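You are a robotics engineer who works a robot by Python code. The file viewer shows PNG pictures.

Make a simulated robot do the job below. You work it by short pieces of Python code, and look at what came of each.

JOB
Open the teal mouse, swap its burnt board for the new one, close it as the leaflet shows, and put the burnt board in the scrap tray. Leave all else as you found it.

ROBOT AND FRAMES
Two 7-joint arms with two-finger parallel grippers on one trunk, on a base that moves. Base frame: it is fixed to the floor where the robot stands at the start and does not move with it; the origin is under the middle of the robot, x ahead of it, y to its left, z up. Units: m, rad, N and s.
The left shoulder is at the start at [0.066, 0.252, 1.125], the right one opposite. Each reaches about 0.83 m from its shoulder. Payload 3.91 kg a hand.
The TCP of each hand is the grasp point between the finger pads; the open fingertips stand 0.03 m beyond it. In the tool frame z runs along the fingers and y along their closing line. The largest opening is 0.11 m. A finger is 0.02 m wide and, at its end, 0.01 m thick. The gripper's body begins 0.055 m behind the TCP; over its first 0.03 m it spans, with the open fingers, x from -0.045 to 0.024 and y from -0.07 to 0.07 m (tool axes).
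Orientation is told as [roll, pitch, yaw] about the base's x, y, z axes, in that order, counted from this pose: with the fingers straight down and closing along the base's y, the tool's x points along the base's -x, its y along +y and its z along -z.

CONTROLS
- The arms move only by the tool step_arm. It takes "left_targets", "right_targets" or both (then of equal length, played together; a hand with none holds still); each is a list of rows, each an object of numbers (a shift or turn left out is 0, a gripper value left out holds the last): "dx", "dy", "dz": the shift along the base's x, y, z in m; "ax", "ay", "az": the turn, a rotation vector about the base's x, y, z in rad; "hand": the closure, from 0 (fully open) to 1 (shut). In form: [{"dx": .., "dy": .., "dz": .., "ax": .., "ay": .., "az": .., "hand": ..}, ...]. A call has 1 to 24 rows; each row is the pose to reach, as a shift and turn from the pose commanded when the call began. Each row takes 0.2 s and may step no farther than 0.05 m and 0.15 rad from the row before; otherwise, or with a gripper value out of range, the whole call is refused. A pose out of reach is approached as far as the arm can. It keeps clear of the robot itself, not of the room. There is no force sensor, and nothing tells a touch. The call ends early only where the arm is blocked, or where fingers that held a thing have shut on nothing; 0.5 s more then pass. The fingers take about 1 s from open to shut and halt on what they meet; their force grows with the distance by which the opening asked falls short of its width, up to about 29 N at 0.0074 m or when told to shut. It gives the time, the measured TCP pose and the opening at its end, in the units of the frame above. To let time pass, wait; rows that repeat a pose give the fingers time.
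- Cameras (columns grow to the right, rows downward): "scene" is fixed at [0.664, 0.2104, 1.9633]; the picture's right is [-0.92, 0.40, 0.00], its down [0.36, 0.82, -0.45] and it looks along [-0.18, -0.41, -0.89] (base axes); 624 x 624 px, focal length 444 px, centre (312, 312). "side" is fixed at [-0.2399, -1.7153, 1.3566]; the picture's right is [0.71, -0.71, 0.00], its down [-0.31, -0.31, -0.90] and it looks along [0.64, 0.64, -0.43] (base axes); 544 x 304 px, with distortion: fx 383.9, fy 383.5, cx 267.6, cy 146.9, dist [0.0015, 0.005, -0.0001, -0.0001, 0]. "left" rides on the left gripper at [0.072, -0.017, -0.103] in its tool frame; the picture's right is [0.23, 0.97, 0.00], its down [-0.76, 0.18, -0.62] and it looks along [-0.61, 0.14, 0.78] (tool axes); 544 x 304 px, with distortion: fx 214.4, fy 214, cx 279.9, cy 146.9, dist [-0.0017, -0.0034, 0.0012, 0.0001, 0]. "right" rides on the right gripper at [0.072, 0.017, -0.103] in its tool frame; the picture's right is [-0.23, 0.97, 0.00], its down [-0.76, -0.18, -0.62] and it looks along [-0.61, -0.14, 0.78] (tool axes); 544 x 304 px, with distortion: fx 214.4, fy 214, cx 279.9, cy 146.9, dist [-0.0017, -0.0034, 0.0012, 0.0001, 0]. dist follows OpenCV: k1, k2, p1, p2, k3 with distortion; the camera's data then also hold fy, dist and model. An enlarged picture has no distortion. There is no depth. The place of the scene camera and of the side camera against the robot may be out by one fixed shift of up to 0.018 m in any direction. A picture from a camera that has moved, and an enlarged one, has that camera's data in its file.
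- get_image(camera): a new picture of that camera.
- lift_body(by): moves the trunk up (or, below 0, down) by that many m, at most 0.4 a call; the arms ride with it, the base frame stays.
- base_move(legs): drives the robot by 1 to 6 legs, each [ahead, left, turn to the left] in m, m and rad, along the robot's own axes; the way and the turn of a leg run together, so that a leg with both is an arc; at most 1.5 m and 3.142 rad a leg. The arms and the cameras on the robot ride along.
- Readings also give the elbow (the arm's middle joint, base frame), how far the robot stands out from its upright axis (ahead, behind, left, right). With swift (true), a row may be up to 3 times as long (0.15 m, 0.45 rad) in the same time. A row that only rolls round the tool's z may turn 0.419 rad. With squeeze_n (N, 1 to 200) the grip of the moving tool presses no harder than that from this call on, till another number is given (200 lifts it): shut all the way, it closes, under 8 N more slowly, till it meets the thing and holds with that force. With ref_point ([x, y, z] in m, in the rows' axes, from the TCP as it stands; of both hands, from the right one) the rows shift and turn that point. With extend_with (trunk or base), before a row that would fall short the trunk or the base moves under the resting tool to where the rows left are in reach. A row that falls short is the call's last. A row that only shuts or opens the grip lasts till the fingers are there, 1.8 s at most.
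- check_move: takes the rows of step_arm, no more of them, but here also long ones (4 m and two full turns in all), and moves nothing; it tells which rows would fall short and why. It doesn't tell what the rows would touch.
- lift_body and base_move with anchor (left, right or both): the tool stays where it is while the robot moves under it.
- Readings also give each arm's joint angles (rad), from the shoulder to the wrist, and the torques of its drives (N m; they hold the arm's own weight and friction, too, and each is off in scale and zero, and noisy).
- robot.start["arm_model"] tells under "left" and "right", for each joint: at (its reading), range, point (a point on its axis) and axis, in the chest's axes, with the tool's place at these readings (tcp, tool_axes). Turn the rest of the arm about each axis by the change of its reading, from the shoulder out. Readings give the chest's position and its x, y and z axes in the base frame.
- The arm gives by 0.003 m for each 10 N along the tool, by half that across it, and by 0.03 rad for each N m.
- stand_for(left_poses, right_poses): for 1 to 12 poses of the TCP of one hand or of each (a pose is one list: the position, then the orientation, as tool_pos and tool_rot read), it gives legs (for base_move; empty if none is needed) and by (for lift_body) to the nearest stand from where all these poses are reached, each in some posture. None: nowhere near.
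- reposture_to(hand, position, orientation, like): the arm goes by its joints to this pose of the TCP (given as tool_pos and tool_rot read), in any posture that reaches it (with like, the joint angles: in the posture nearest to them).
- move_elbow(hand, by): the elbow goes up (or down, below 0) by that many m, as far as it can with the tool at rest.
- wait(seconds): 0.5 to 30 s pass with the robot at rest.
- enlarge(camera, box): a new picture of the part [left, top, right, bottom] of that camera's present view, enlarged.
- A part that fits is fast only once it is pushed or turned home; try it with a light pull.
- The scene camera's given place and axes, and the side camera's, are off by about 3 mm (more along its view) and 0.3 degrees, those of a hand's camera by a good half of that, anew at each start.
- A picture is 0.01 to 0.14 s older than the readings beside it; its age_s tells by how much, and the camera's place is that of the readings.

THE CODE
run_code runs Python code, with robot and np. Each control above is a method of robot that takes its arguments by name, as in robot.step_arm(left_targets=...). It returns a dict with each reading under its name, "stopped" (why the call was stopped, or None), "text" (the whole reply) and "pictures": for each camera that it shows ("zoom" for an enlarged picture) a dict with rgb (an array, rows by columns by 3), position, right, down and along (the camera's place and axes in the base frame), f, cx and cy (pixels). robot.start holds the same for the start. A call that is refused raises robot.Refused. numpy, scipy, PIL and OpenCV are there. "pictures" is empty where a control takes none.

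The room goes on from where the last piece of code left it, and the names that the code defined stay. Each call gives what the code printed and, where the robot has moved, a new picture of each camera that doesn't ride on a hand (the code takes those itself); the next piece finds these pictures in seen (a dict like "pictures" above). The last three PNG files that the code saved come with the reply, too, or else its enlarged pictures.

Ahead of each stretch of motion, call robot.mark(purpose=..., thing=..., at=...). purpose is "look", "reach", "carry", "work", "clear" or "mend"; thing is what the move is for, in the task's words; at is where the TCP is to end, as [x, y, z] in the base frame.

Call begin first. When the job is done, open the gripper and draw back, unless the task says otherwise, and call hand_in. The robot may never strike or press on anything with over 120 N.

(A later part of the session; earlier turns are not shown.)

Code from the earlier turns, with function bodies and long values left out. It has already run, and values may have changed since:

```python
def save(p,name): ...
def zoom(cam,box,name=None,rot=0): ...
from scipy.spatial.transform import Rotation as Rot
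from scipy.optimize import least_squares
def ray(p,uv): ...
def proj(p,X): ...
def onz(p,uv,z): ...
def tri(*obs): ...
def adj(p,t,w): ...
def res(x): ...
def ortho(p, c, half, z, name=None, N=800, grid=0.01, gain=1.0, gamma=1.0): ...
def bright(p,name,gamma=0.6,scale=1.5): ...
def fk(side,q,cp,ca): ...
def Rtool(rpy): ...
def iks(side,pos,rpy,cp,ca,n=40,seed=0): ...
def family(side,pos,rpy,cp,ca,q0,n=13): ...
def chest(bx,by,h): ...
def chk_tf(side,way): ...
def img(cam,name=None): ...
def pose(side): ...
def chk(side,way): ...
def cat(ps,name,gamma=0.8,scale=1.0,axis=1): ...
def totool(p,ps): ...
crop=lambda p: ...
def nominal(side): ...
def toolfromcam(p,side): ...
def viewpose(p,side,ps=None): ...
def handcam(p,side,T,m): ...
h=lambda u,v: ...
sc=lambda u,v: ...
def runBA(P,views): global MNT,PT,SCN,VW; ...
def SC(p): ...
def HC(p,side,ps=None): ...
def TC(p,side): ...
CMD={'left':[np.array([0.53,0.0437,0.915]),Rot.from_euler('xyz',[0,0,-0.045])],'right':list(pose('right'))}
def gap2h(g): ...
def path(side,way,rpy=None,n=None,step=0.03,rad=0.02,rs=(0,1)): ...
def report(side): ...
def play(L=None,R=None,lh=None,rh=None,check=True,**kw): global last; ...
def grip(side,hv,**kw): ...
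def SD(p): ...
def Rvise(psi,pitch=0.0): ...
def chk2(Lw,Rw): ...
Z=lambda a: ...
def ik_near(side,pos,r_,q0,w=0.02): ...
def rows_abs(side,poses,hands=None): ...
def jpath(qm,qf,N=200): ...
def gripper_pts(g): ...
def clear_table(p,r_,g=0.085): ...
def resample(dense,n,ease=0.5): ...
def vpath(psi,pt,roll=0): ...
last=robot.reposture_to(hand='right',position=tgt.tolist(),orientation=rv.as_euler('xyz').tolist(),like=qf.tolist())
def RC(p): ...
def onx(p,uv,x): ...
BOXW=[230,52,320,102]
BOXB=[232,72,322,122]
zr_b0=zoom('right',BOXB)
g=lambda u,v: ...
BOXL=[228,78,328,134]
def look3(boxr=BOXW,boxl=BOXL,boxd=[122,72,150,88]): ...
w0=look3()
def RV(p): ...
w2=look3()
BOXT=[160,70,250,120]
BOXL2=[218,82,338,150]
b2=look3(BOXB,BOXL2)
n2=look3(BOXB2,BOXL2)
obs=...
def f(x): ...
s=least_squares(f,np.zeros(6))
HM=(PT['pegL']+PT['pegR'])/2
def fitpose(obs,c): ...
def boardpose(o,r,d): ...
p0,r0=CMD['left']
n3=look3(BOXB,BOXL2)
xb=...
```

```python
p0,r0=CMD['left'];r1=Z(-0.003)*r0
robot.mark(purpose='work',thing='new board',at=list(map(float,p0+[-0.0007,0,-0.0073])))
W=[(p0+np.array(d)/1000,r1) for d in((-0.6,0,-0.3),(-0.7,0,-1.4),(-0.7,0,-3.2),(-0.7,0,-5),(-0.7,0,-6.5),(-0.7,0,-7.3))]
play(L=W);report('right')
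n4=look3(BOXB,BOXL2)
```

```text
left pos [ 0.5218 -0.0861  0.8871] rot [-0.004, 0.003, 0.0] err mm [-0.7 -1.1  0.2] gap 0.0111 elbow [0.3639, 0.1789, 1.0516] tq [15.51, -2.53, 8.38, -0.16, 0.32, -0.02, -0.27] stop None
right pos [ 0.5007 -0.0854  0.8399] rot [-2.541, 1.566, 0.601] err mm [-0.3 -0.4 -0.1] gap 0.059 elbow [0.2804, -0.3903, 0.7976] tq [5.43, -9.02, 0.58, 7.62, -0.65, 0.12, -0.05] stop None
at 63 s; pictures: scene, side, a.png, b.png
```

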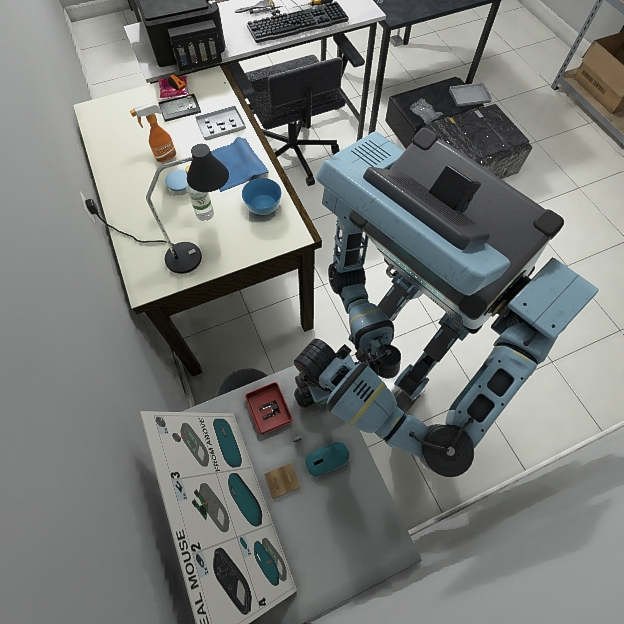

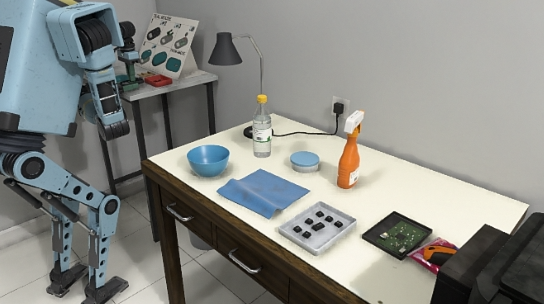

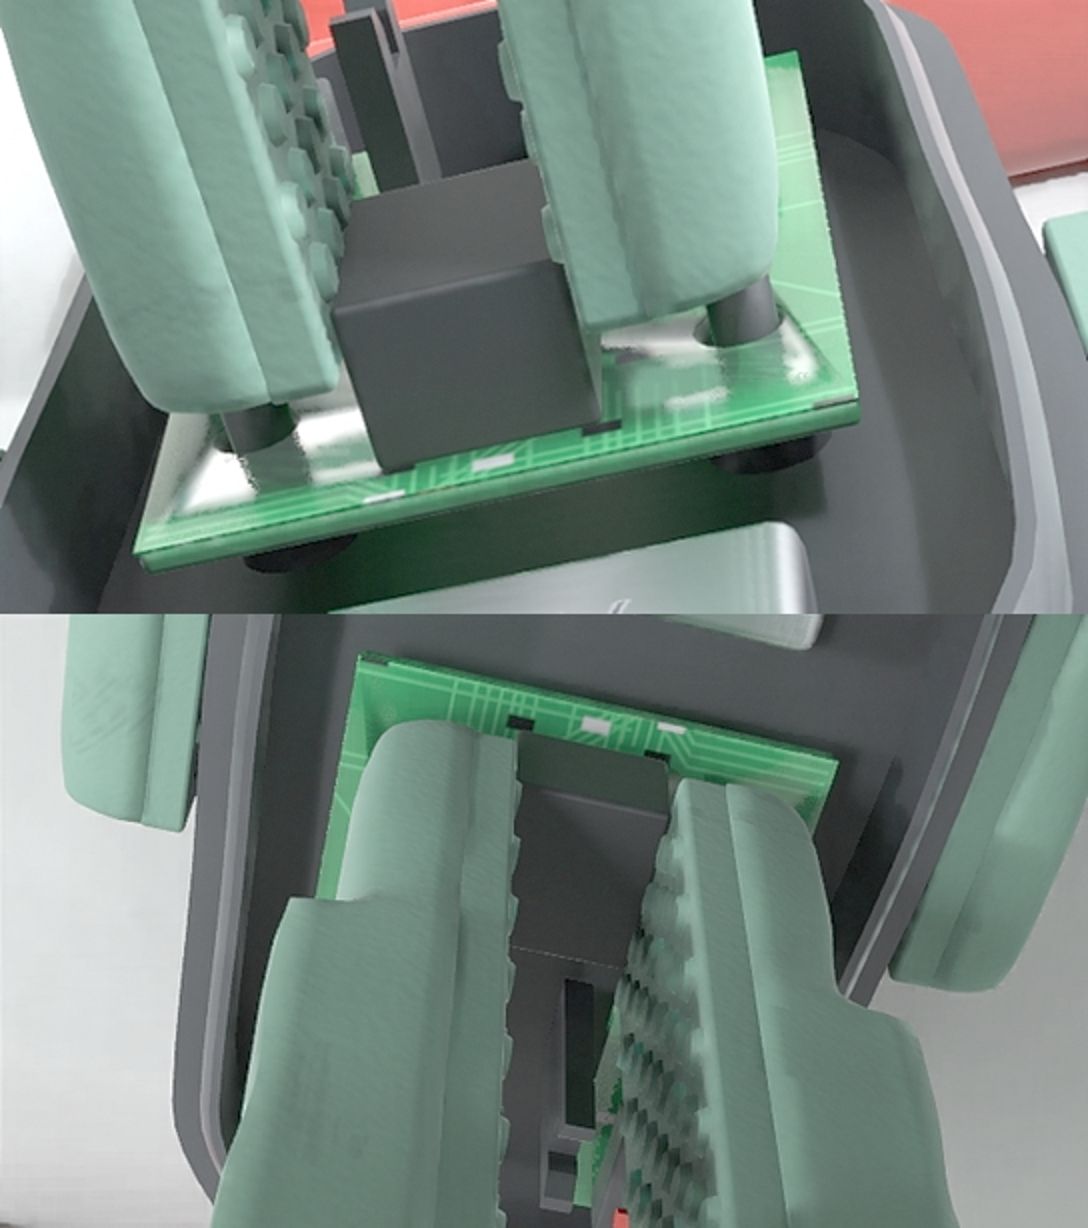

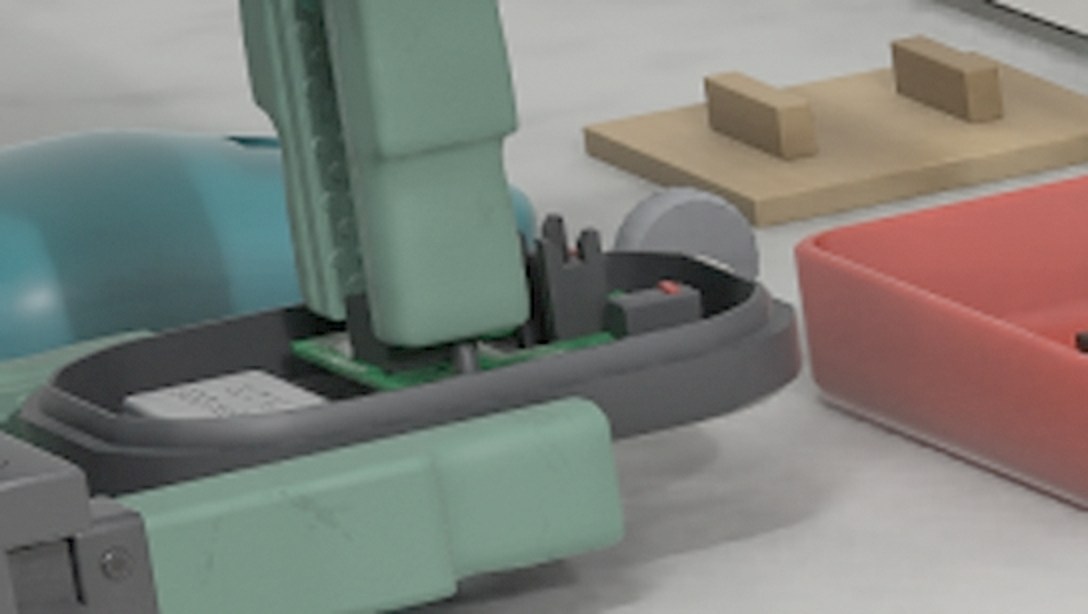

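```python
p0,r0=CMD['left']
robot.mark(purpose='work',thing='new board',at=list(map(float,p0+[0,0,-0.002])))
play(L=path('left',[p0+[0,0,-0.002]],n=3));report('right')
n5=look3(BOXB,BOXL2)
```

```text
left pos [ 0.5234 -0.0847  0.8857] rot [-0.004, 0.003, 0.0] err mm [0.9 0.3 0.8] gap 0.0111 elbow [0.3639, 0.1789, 1.0516] tq [14.73, -2.87, 8.03, 0.08, 0.36, -0.03, -0.17] stop None
right pos [ 0.5007 -0.0846  0.839 ] rot [-2.18, 1.57, 0.96] err mm [-0.3  0.4 -1. ] gap 0.059 elbow [0.2804, -0.3903, 0.7976] tq [5.5, -9.14, 0.41, 8.35, -1.06, 0.19, 0.01] stop None
at 64 s; pictures: scene, side, a.png, b.png
```

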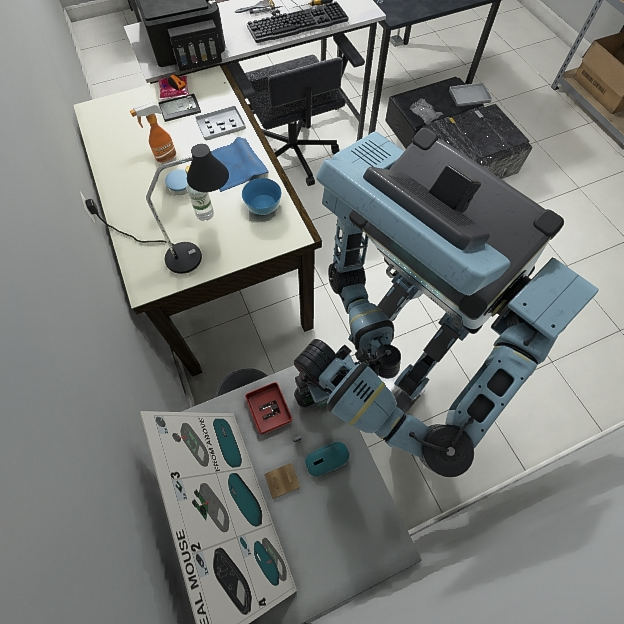

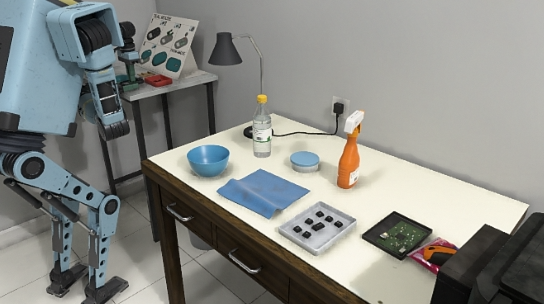

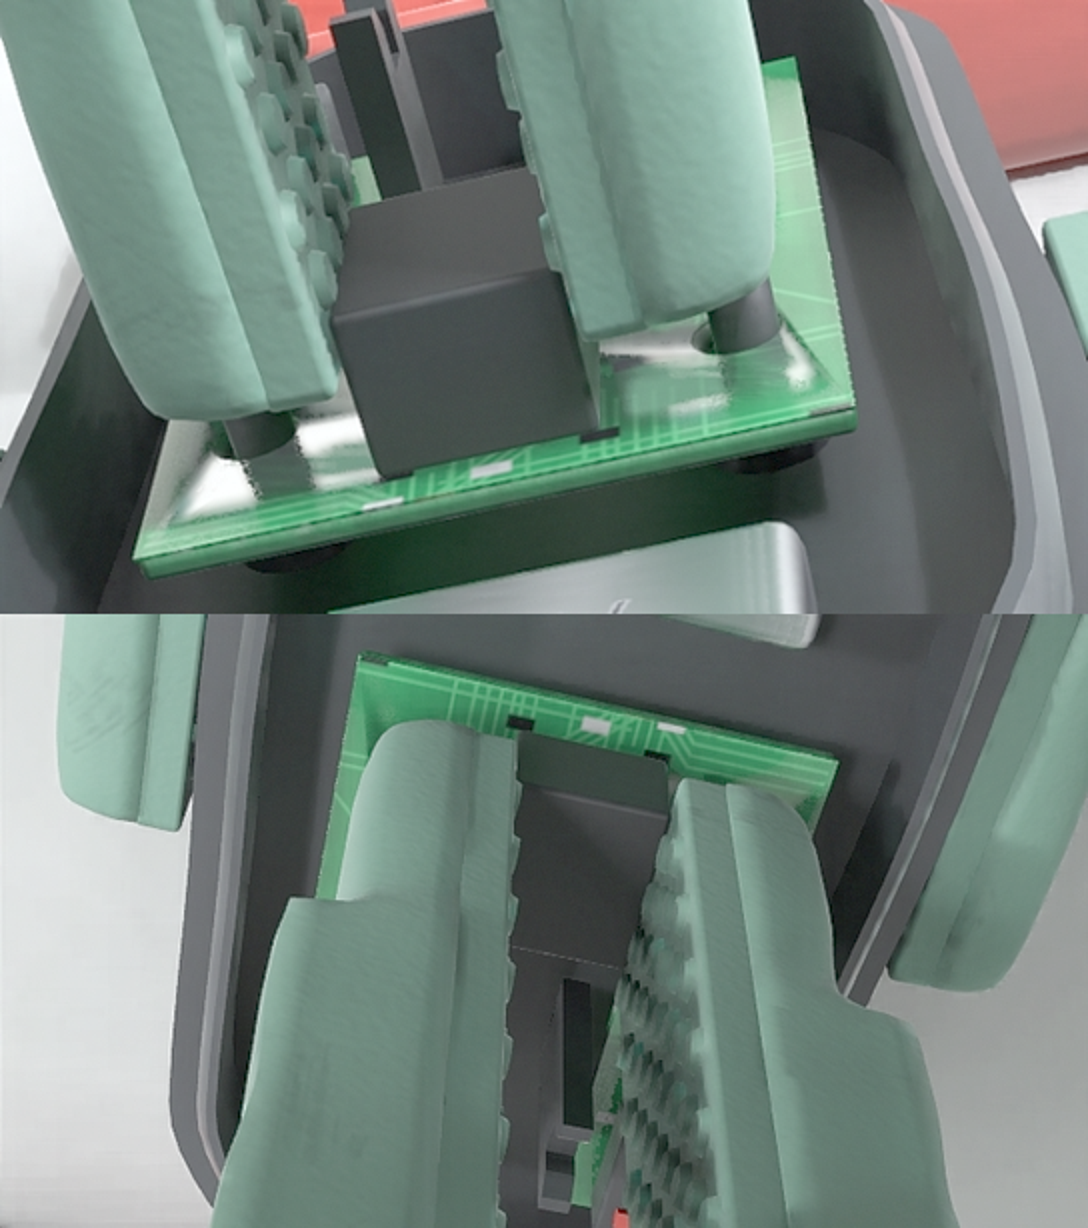

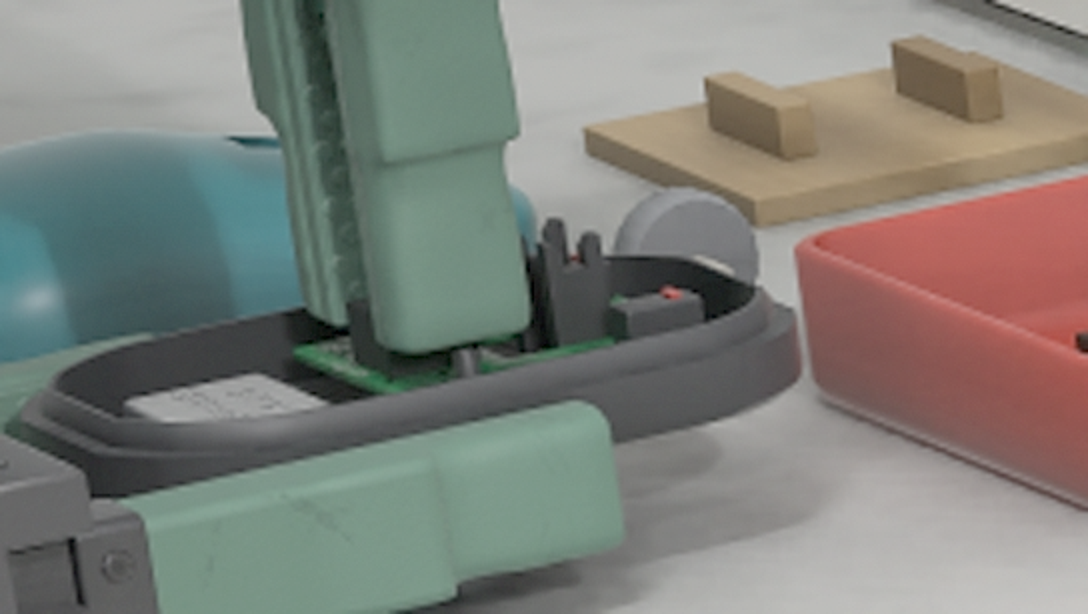

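```python
p0,r0=CMD['left']
robot.mark(purpose='clear',thing='new board',at=list(map(float,p0+[0,0,0.0016])))
play(L=[(p0+[0,0,0.0012],r0),(p0+[0,0,0.0017],r0)],lh=gap2h(0.021))
n6=look3(BOXB,BOXL2)
assert last['left_finger_gap']>0.016
WG=np.array([0.6075,0.0022,0.8655])
robot.mark(purpose='reach',thing='wheel of the teal mouse',at=WG.tolist())
p0,r0=CMD['left']
W=path('left',[[p0[0],p0[1],0.92],[WG[0],WG[1],0.912],WG],[0,0,0],n=13,rad=0.016)
play(L=W)
zr_nb=zoom('right',BOXB);cat([zr_b0,zr_nb],'c.png',0.6,2,0)
w6=look3(BOXT,BOXL,[122,72,150,88])
print(viewpose(w6['l'],'left',w6['pose'])[0])
```

```text
left pos [ 0.5232 -0.085   0.8855] rot [-0.002, 0.003, 0.0] err mm [ 0.7 -0.  -1.1] gap 0.021 elbow [0.3639, 0.1789, 1.0516] tq [16.02, -2.21, 8.56, 0.04, 0.36, -0.07, -0.2] stop None
left pos [0.6086 0.0019 0.8653] rot [-0.002, 0.003, 0.0] err mm [ 1.1 -0.3 -0.2] gap 0.021 elbow [0.3605, 0.1826, 1.0541] tq [18.47, -1.99, 8.09, 0.32, 0.28, -0.06, -0.24] stop None
[0.6081 0.0019 0.8654]
at 67 s; pictures: scene, side, c.png, a.png, b.png
```

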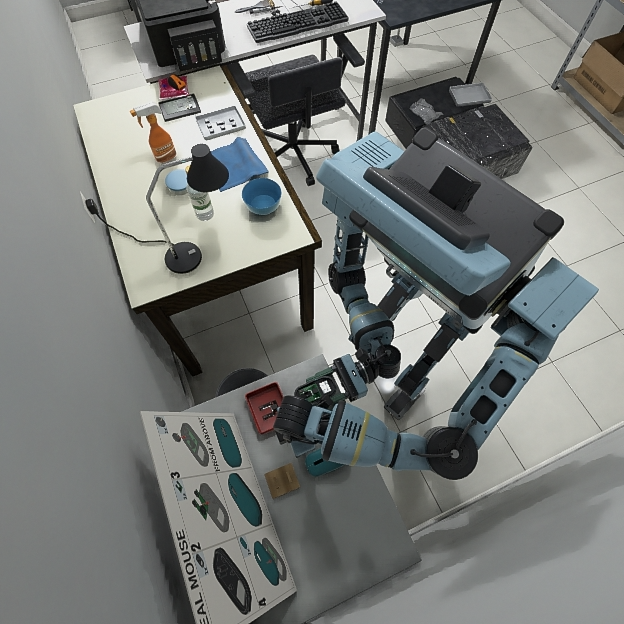

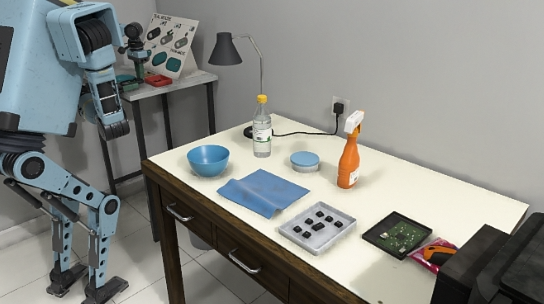

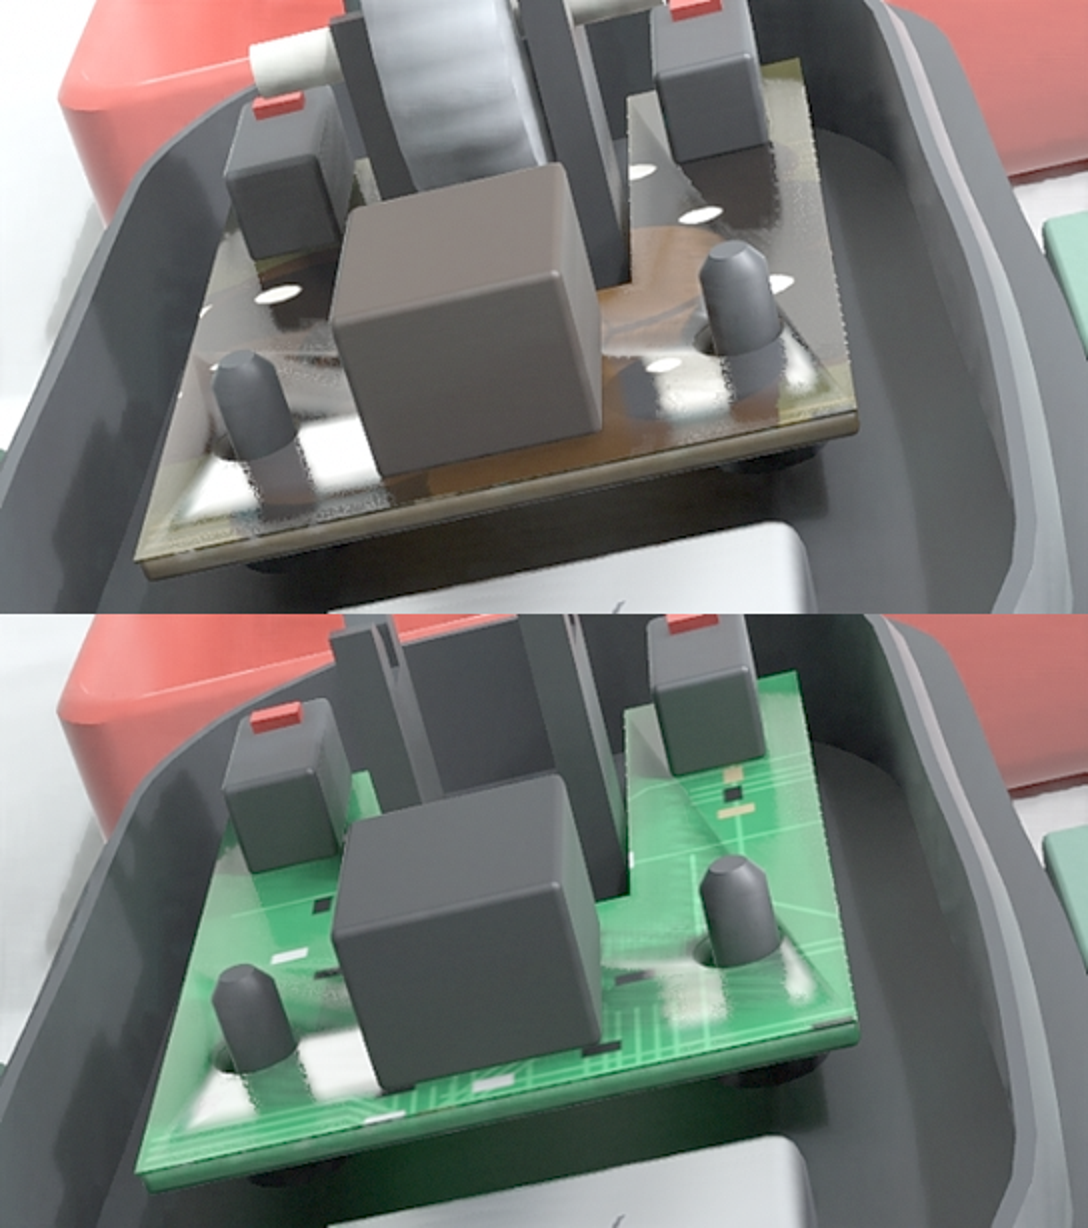

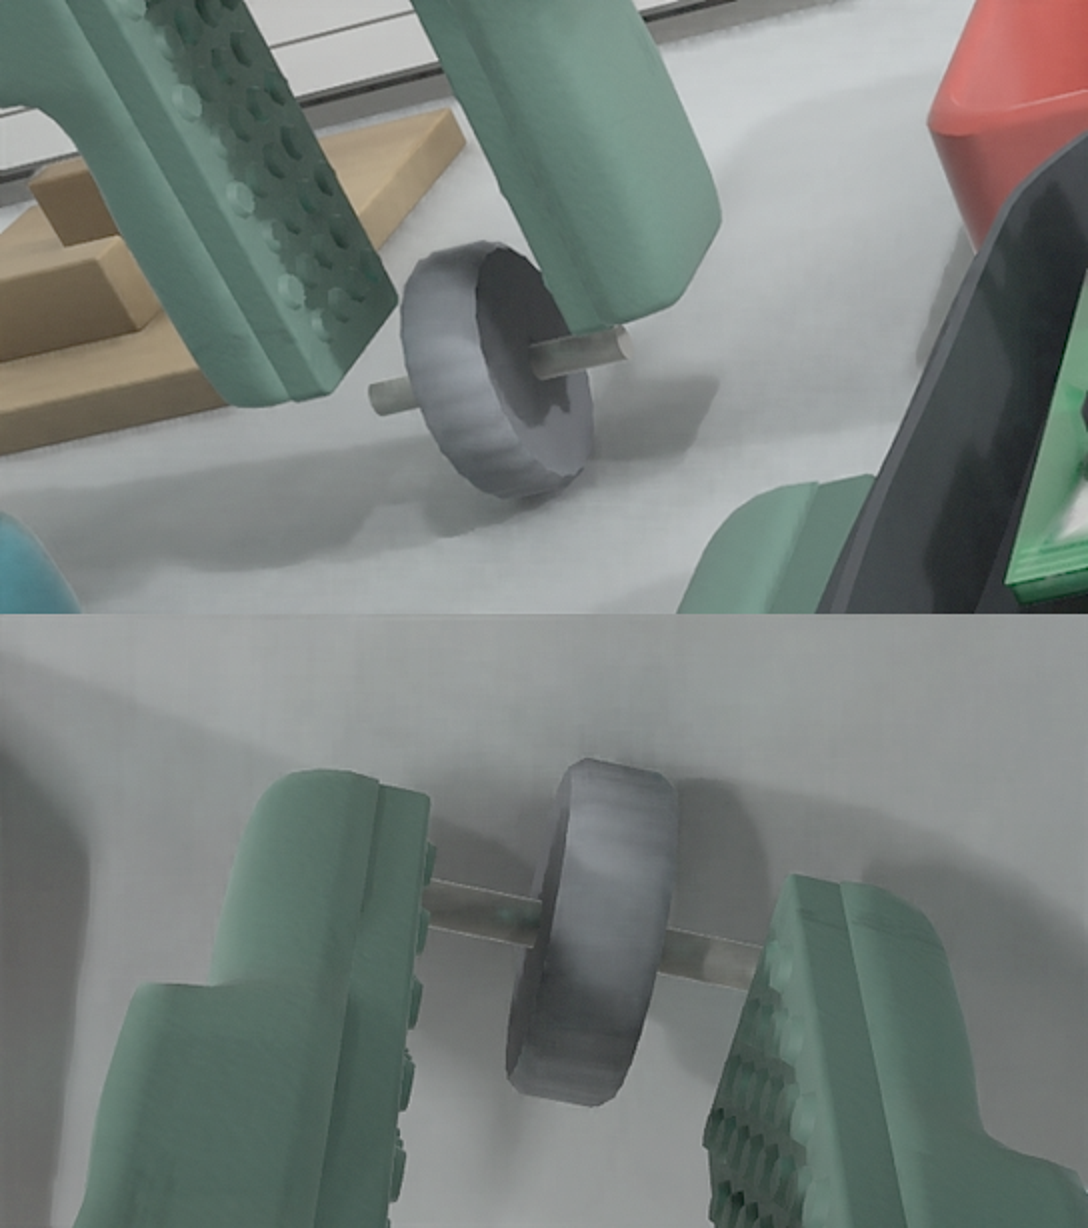

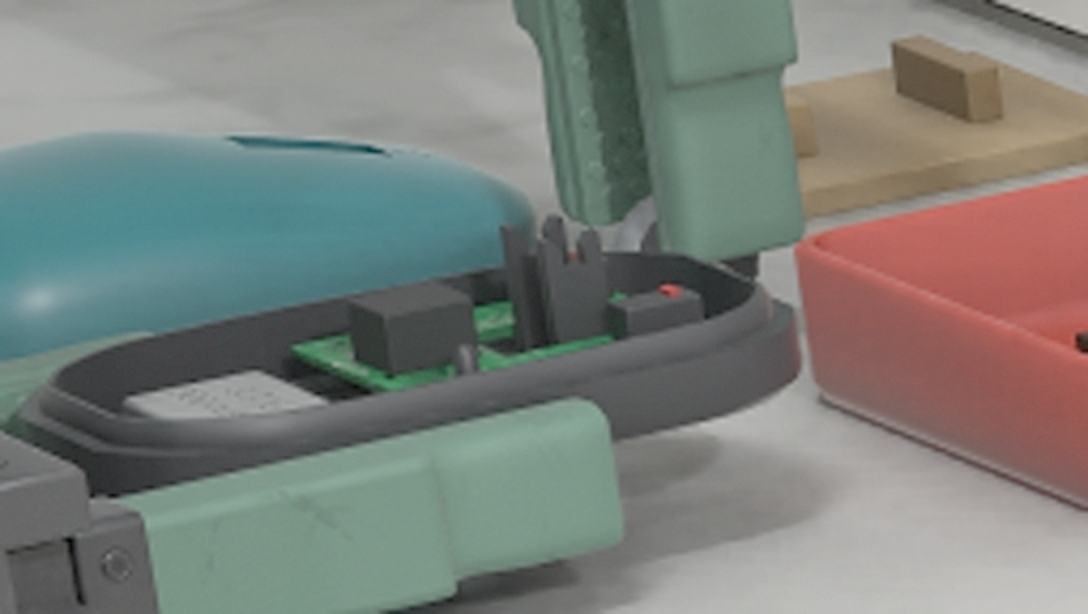

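```python
p0,r0=CMD['left']
robot.mark(purpose='work',thing='wheel of the teal mouse',at=list(map(float,p0+[0,0.0006,-0.0003])))
play(L=[(p0+[0,0.0006,-0.0003],r0),(p0+[0,0.0006,-0.0003],r0)],lh=[gap2h(0.015),1.0],squeeze_n=10)
w7=look3(BOXT,BOXL,[122,72,150,88]);cat([w2['l'],w7['l']],'c.png',0.6,2,0)
```

```text
left pos [0.6079 0.0018 0.8655] rot [-0.002, 0.003, -0.002] err mm [ 0.4 -1.   0.3] gap 0.0065 elbow [0.3605, 0.1826, 1.0541] tq [18.21, -1.99, 7.93, -0.24, 0.38, -0.13, -0.24] stop None
at 68 s; pictures: scene, side, a.png, b.png, c.png
```

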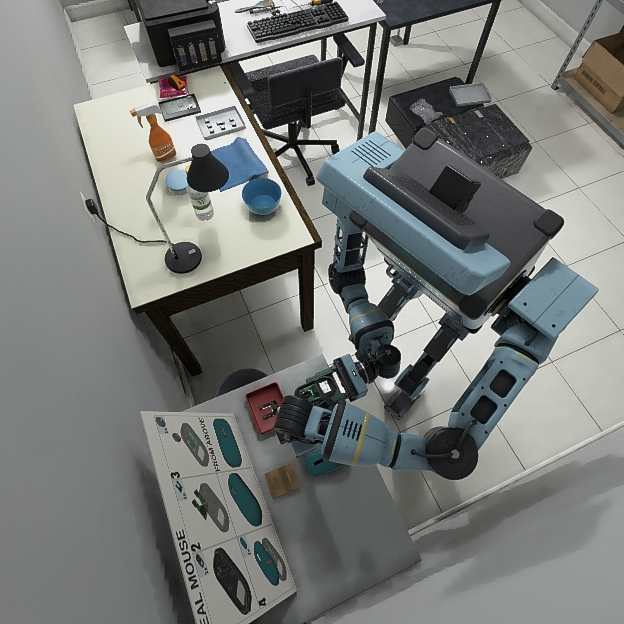

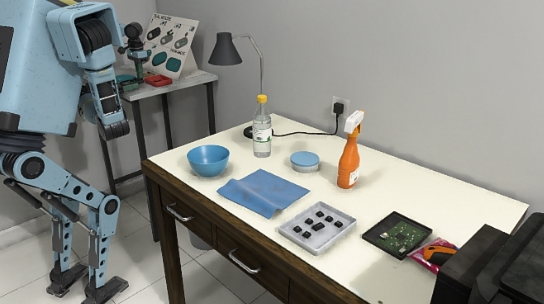

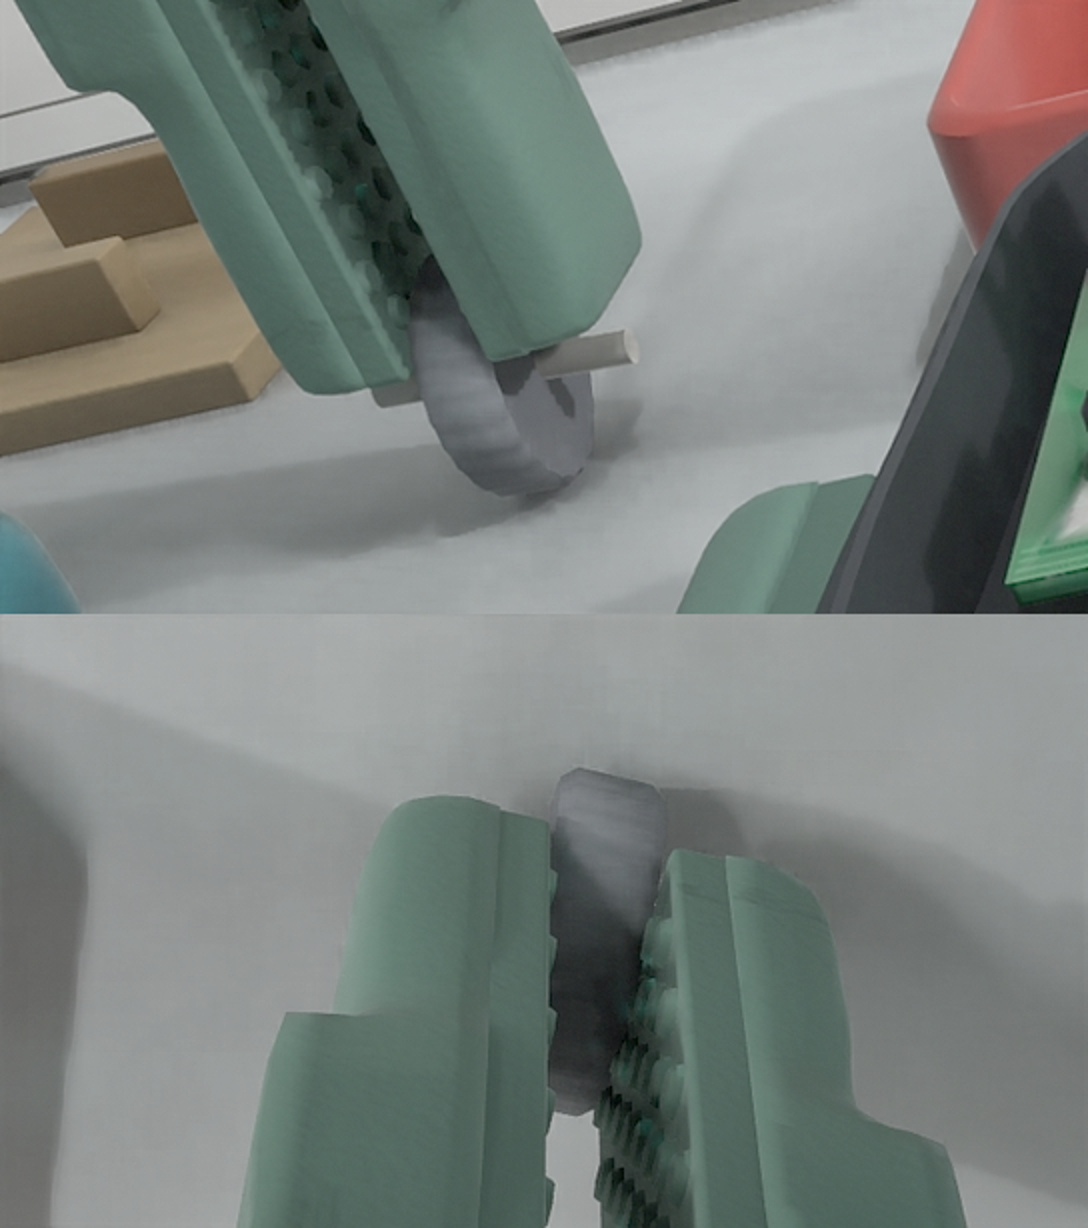

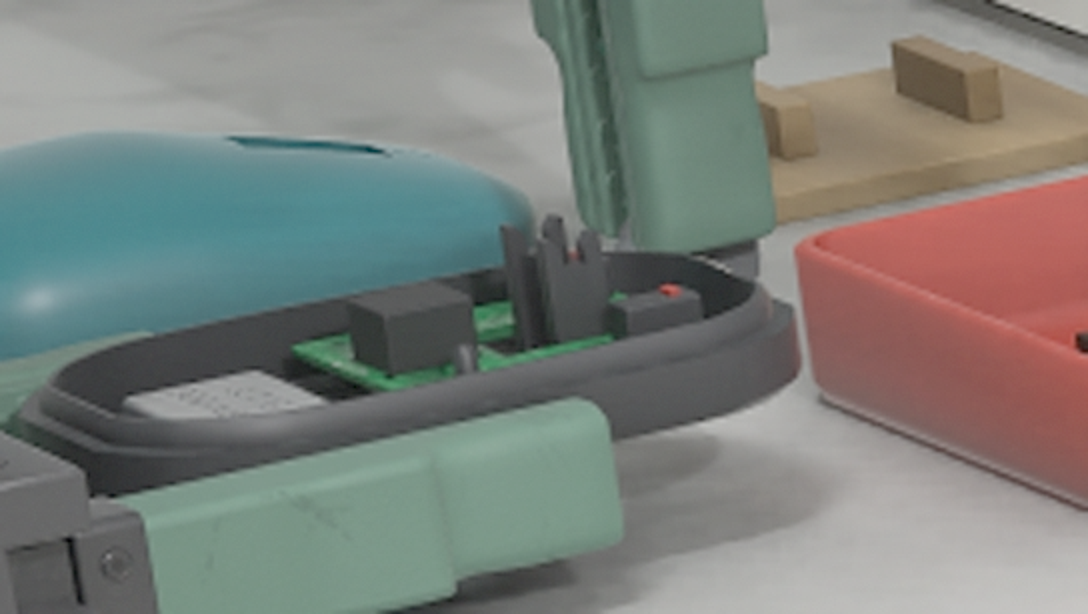

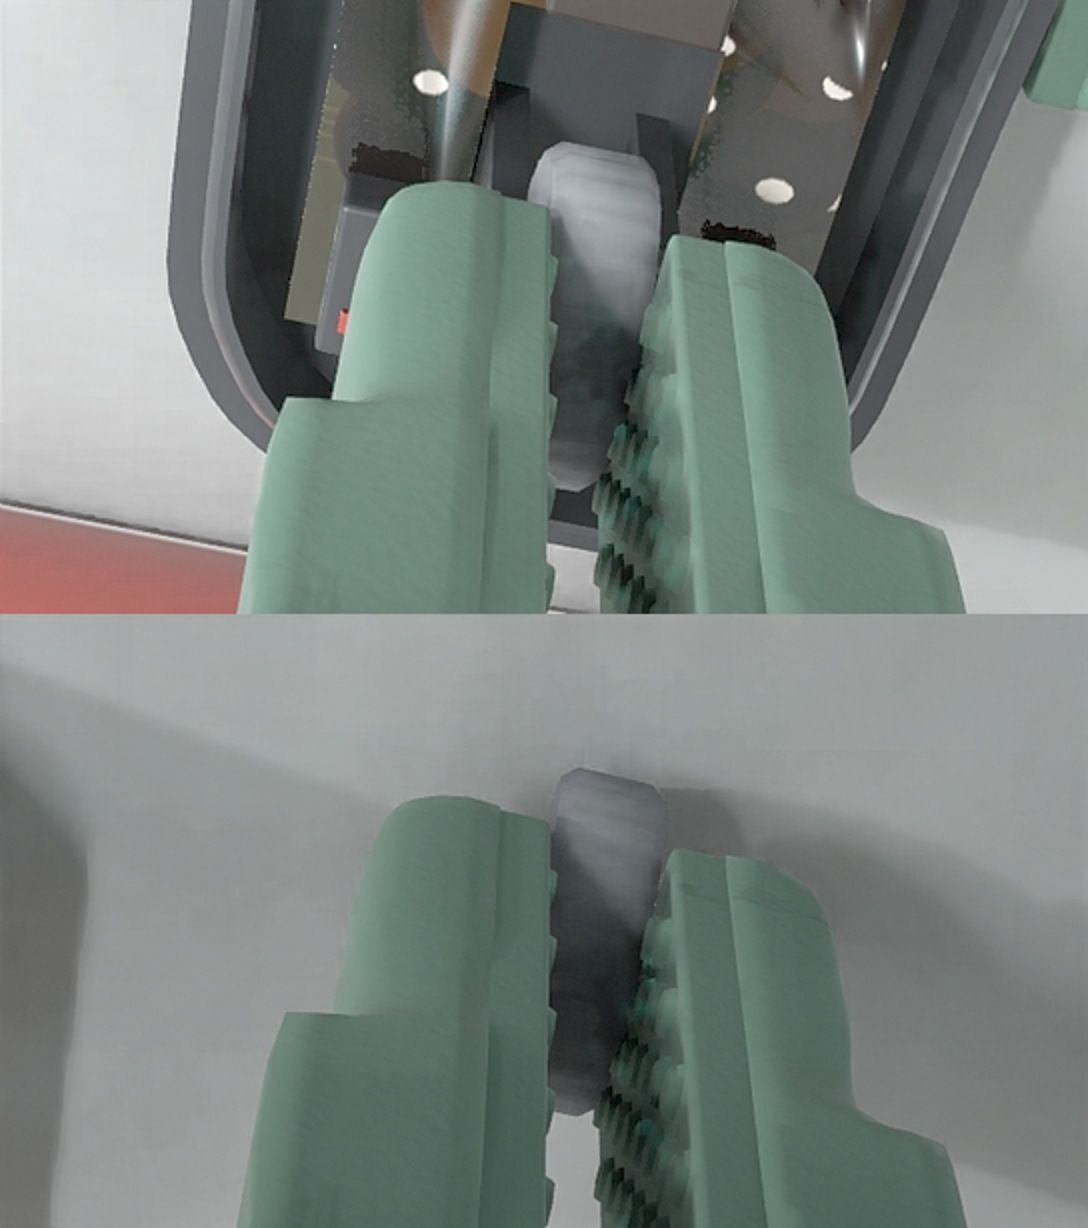

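```python
p0,r0=CMD['left'];HV=np.array([0.5438,-0.0838,0.9138])
robot.mark(purpose='carry',thing='wheel of the teal mouse',at=[0.5438,-0.0838,0.8975])
W=path('left',[[p0[0],p0[1],0.925],[HV[0],HV[1],0.931],HV],[-0.045,0,0],n=13,rad=0.016,rs=(0.2,0.85))
print(np.array([w[0] for w in W]))
play(L=W)
BOXW2=[222,36,322,92];BOXD2=[128,73,148,84]
w8=look3(BOXW2,BOXL,[122,72,150,88]);bright(zoom('side',BOXD2),'c.png',0.6,2)
```

```text
[[ 0.6075  0.0028  0.8712]
 [ 0.6075  0.0028  0.8808]
 [ 0.6075  0.0028  0.8934]
 [ 0.6075  0.0028  0.9084]
 [ 0.6026 -0.0039  0.9215]
 [ 0.5926 -0.0175  0.9262]
 [ 0.582  -0.0318  0.9274]
 [ 0.5717 -0.0459  0.9284]
 [ 0.5619 -0.0592  0.9293]
 [ 0.553  -0.0712  0.9301]
 [ 0.5458 -0.0811  0.9282]
 [ 0.5438 -0.0838  0.9198]
 [ 0.5438 -0.0838  0.9138]]
left pos [ 0.5432 -0.0832  0.9129] rot [-0.044, 0.0, -0.001] err mm [-0.6  0.6 -0.9] gap 0.0064 elbow [0.3697, 0.1731, 1.0634] tq [16.3, -1.88, 8.58, -0.09, 0.33, -0.01, -0.21] stop None
at 71 s; pictures: scene, side, a.png, b.png, c.png
```

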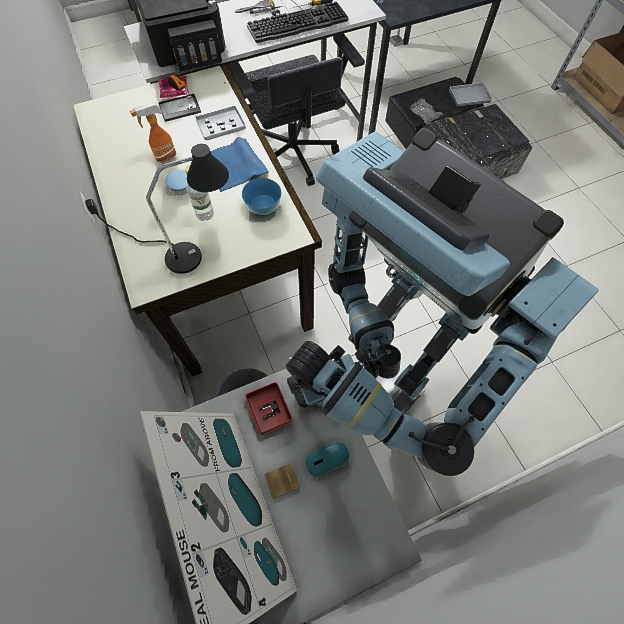

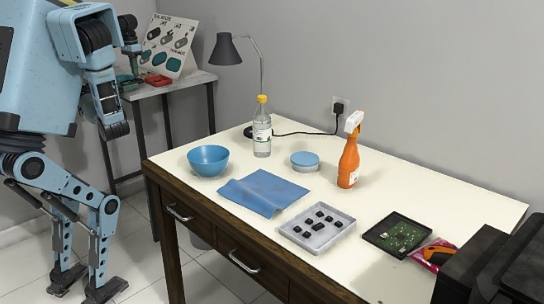

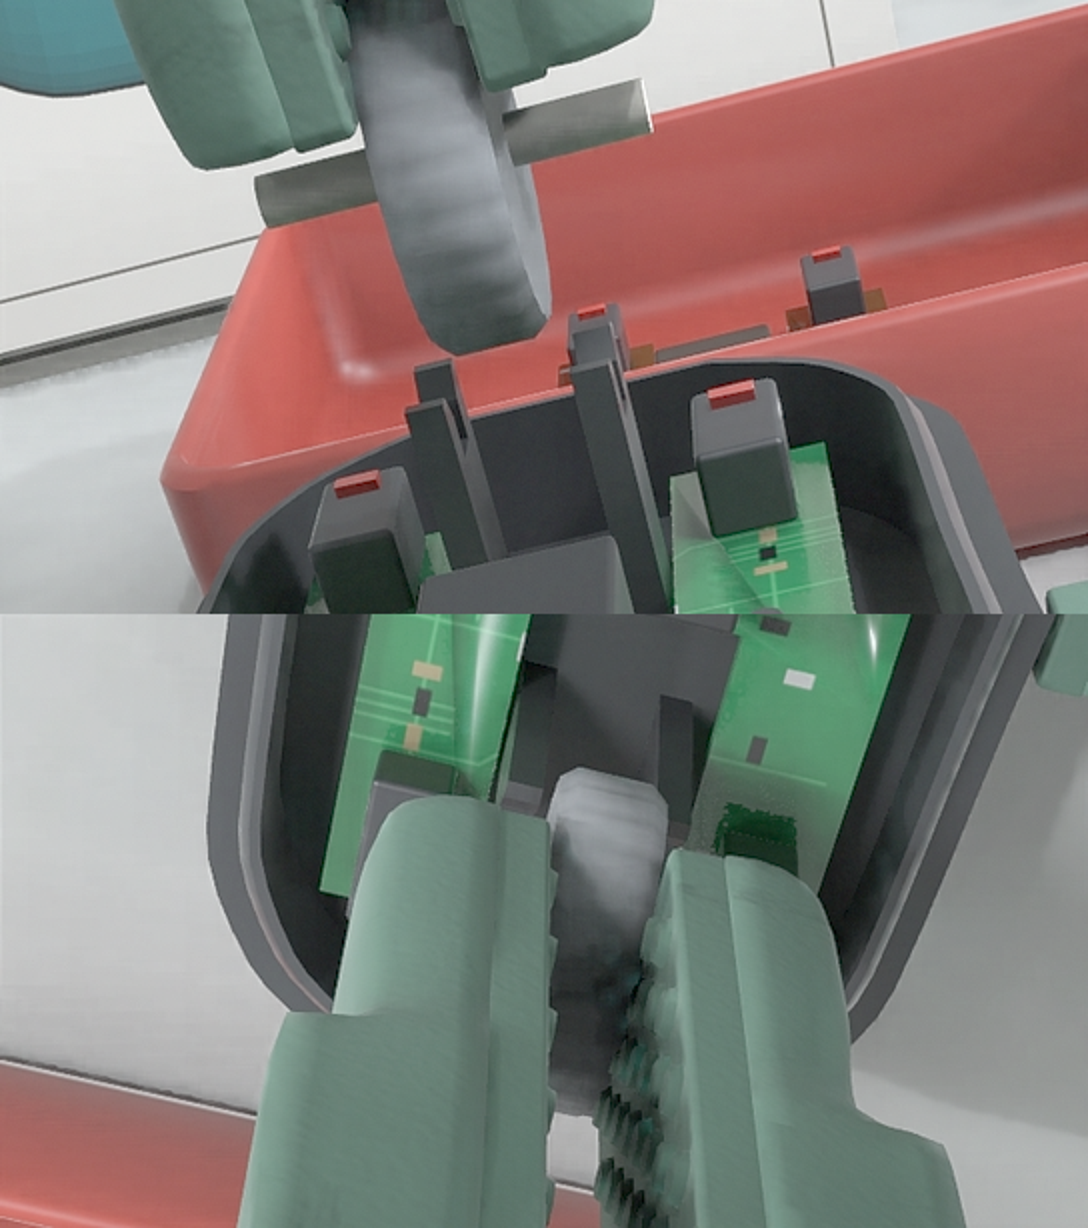

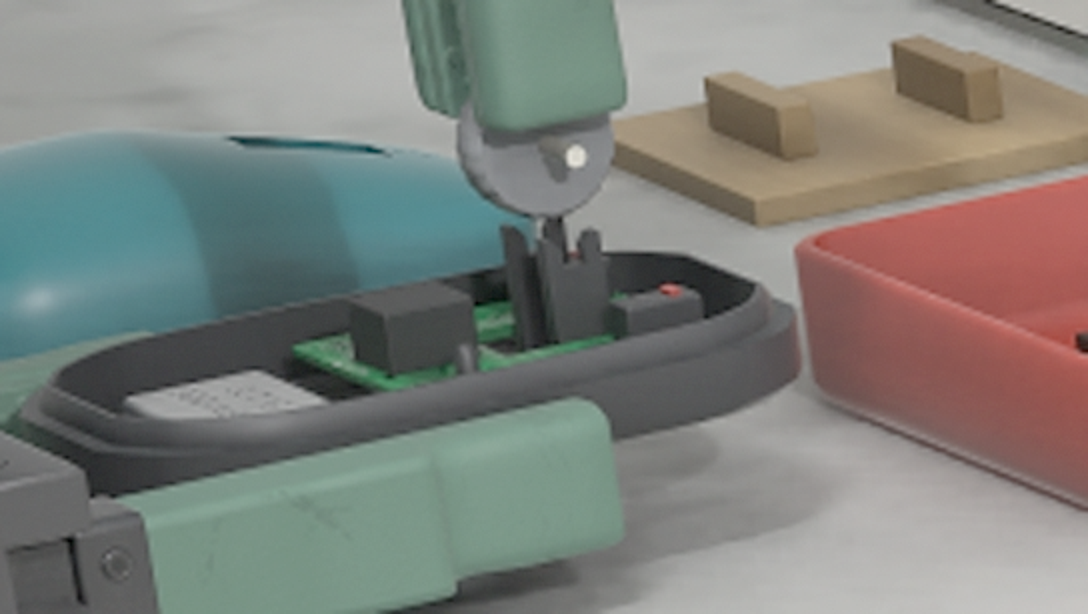

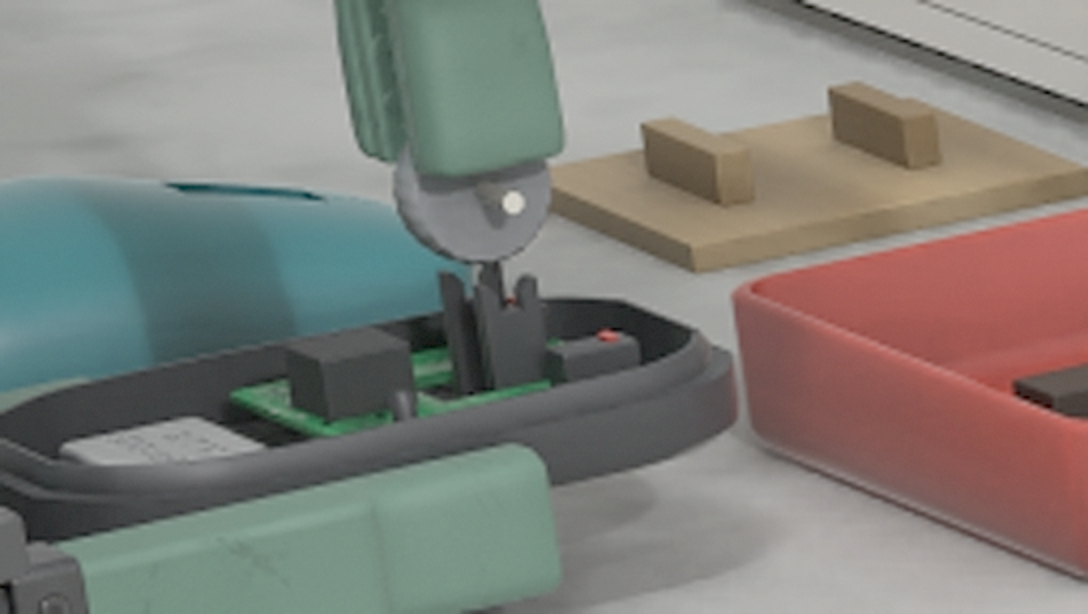

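```python
def axle(o,Lr,Rr,Rd):
    X,e=tri((RV(o['r']),h(*Rr)),(SD(o['d']),h(*Rd)));Y=onx(RV(o['r']),h(*Lr),X[0]);X2=onx(RV(o['r']),h(*Rr),X[0])
    print('R',X,e,'L',Y,'mid',(X2+Y)/2,'roll',round((Y[2]-X2[2])/(Y[1]-X2[1]),3));return (X2+Y)/2
A0=axle(w0,(278,313),(685,219),(587,264))
A1=axle(w8,(258,202),(647,105),(575,156));print((A0-A1)*1000)
```

```text
R [ 0.544  -0.0976  0.8628] [0.0001 0.0001] L [ 0.544  -0.0734  0.8631] mid [ 0.544  -0.0855  0.863 ] roll 0.006
R [ 0.5446 -0.0975  0.8787] [0. 0.] L [ 0.5446 -0.0734  0.8788] mid [ 0.5446 -0.0855  0.8788] roll 0.004
[ -0.5363  -0.0266 -15.7668]
at 71 s; pictures: none, as the robot has not moved
```

```python
p0,r0=CMD['left']
play(L=path('left',[p0+[-0.0005,0,-0.0102]],n=5))
w9=look3(BOXW,BOXL,[122,72,150,88])
```

```text
left pos [ 0.5432 -0.0843  0.904 ] rot [-0.046, -0.001, 0.001] err mm [-0.1 -0.5  0.4] gap 0.0064 elbow [0.3663, 0.1762, 1.0585] tq [16.21, -2.4, 8.59, 0.16, 0.37, -0.04, -0.19] stop None
at 73 s; pictures: scene, side, a.png, b.png
```

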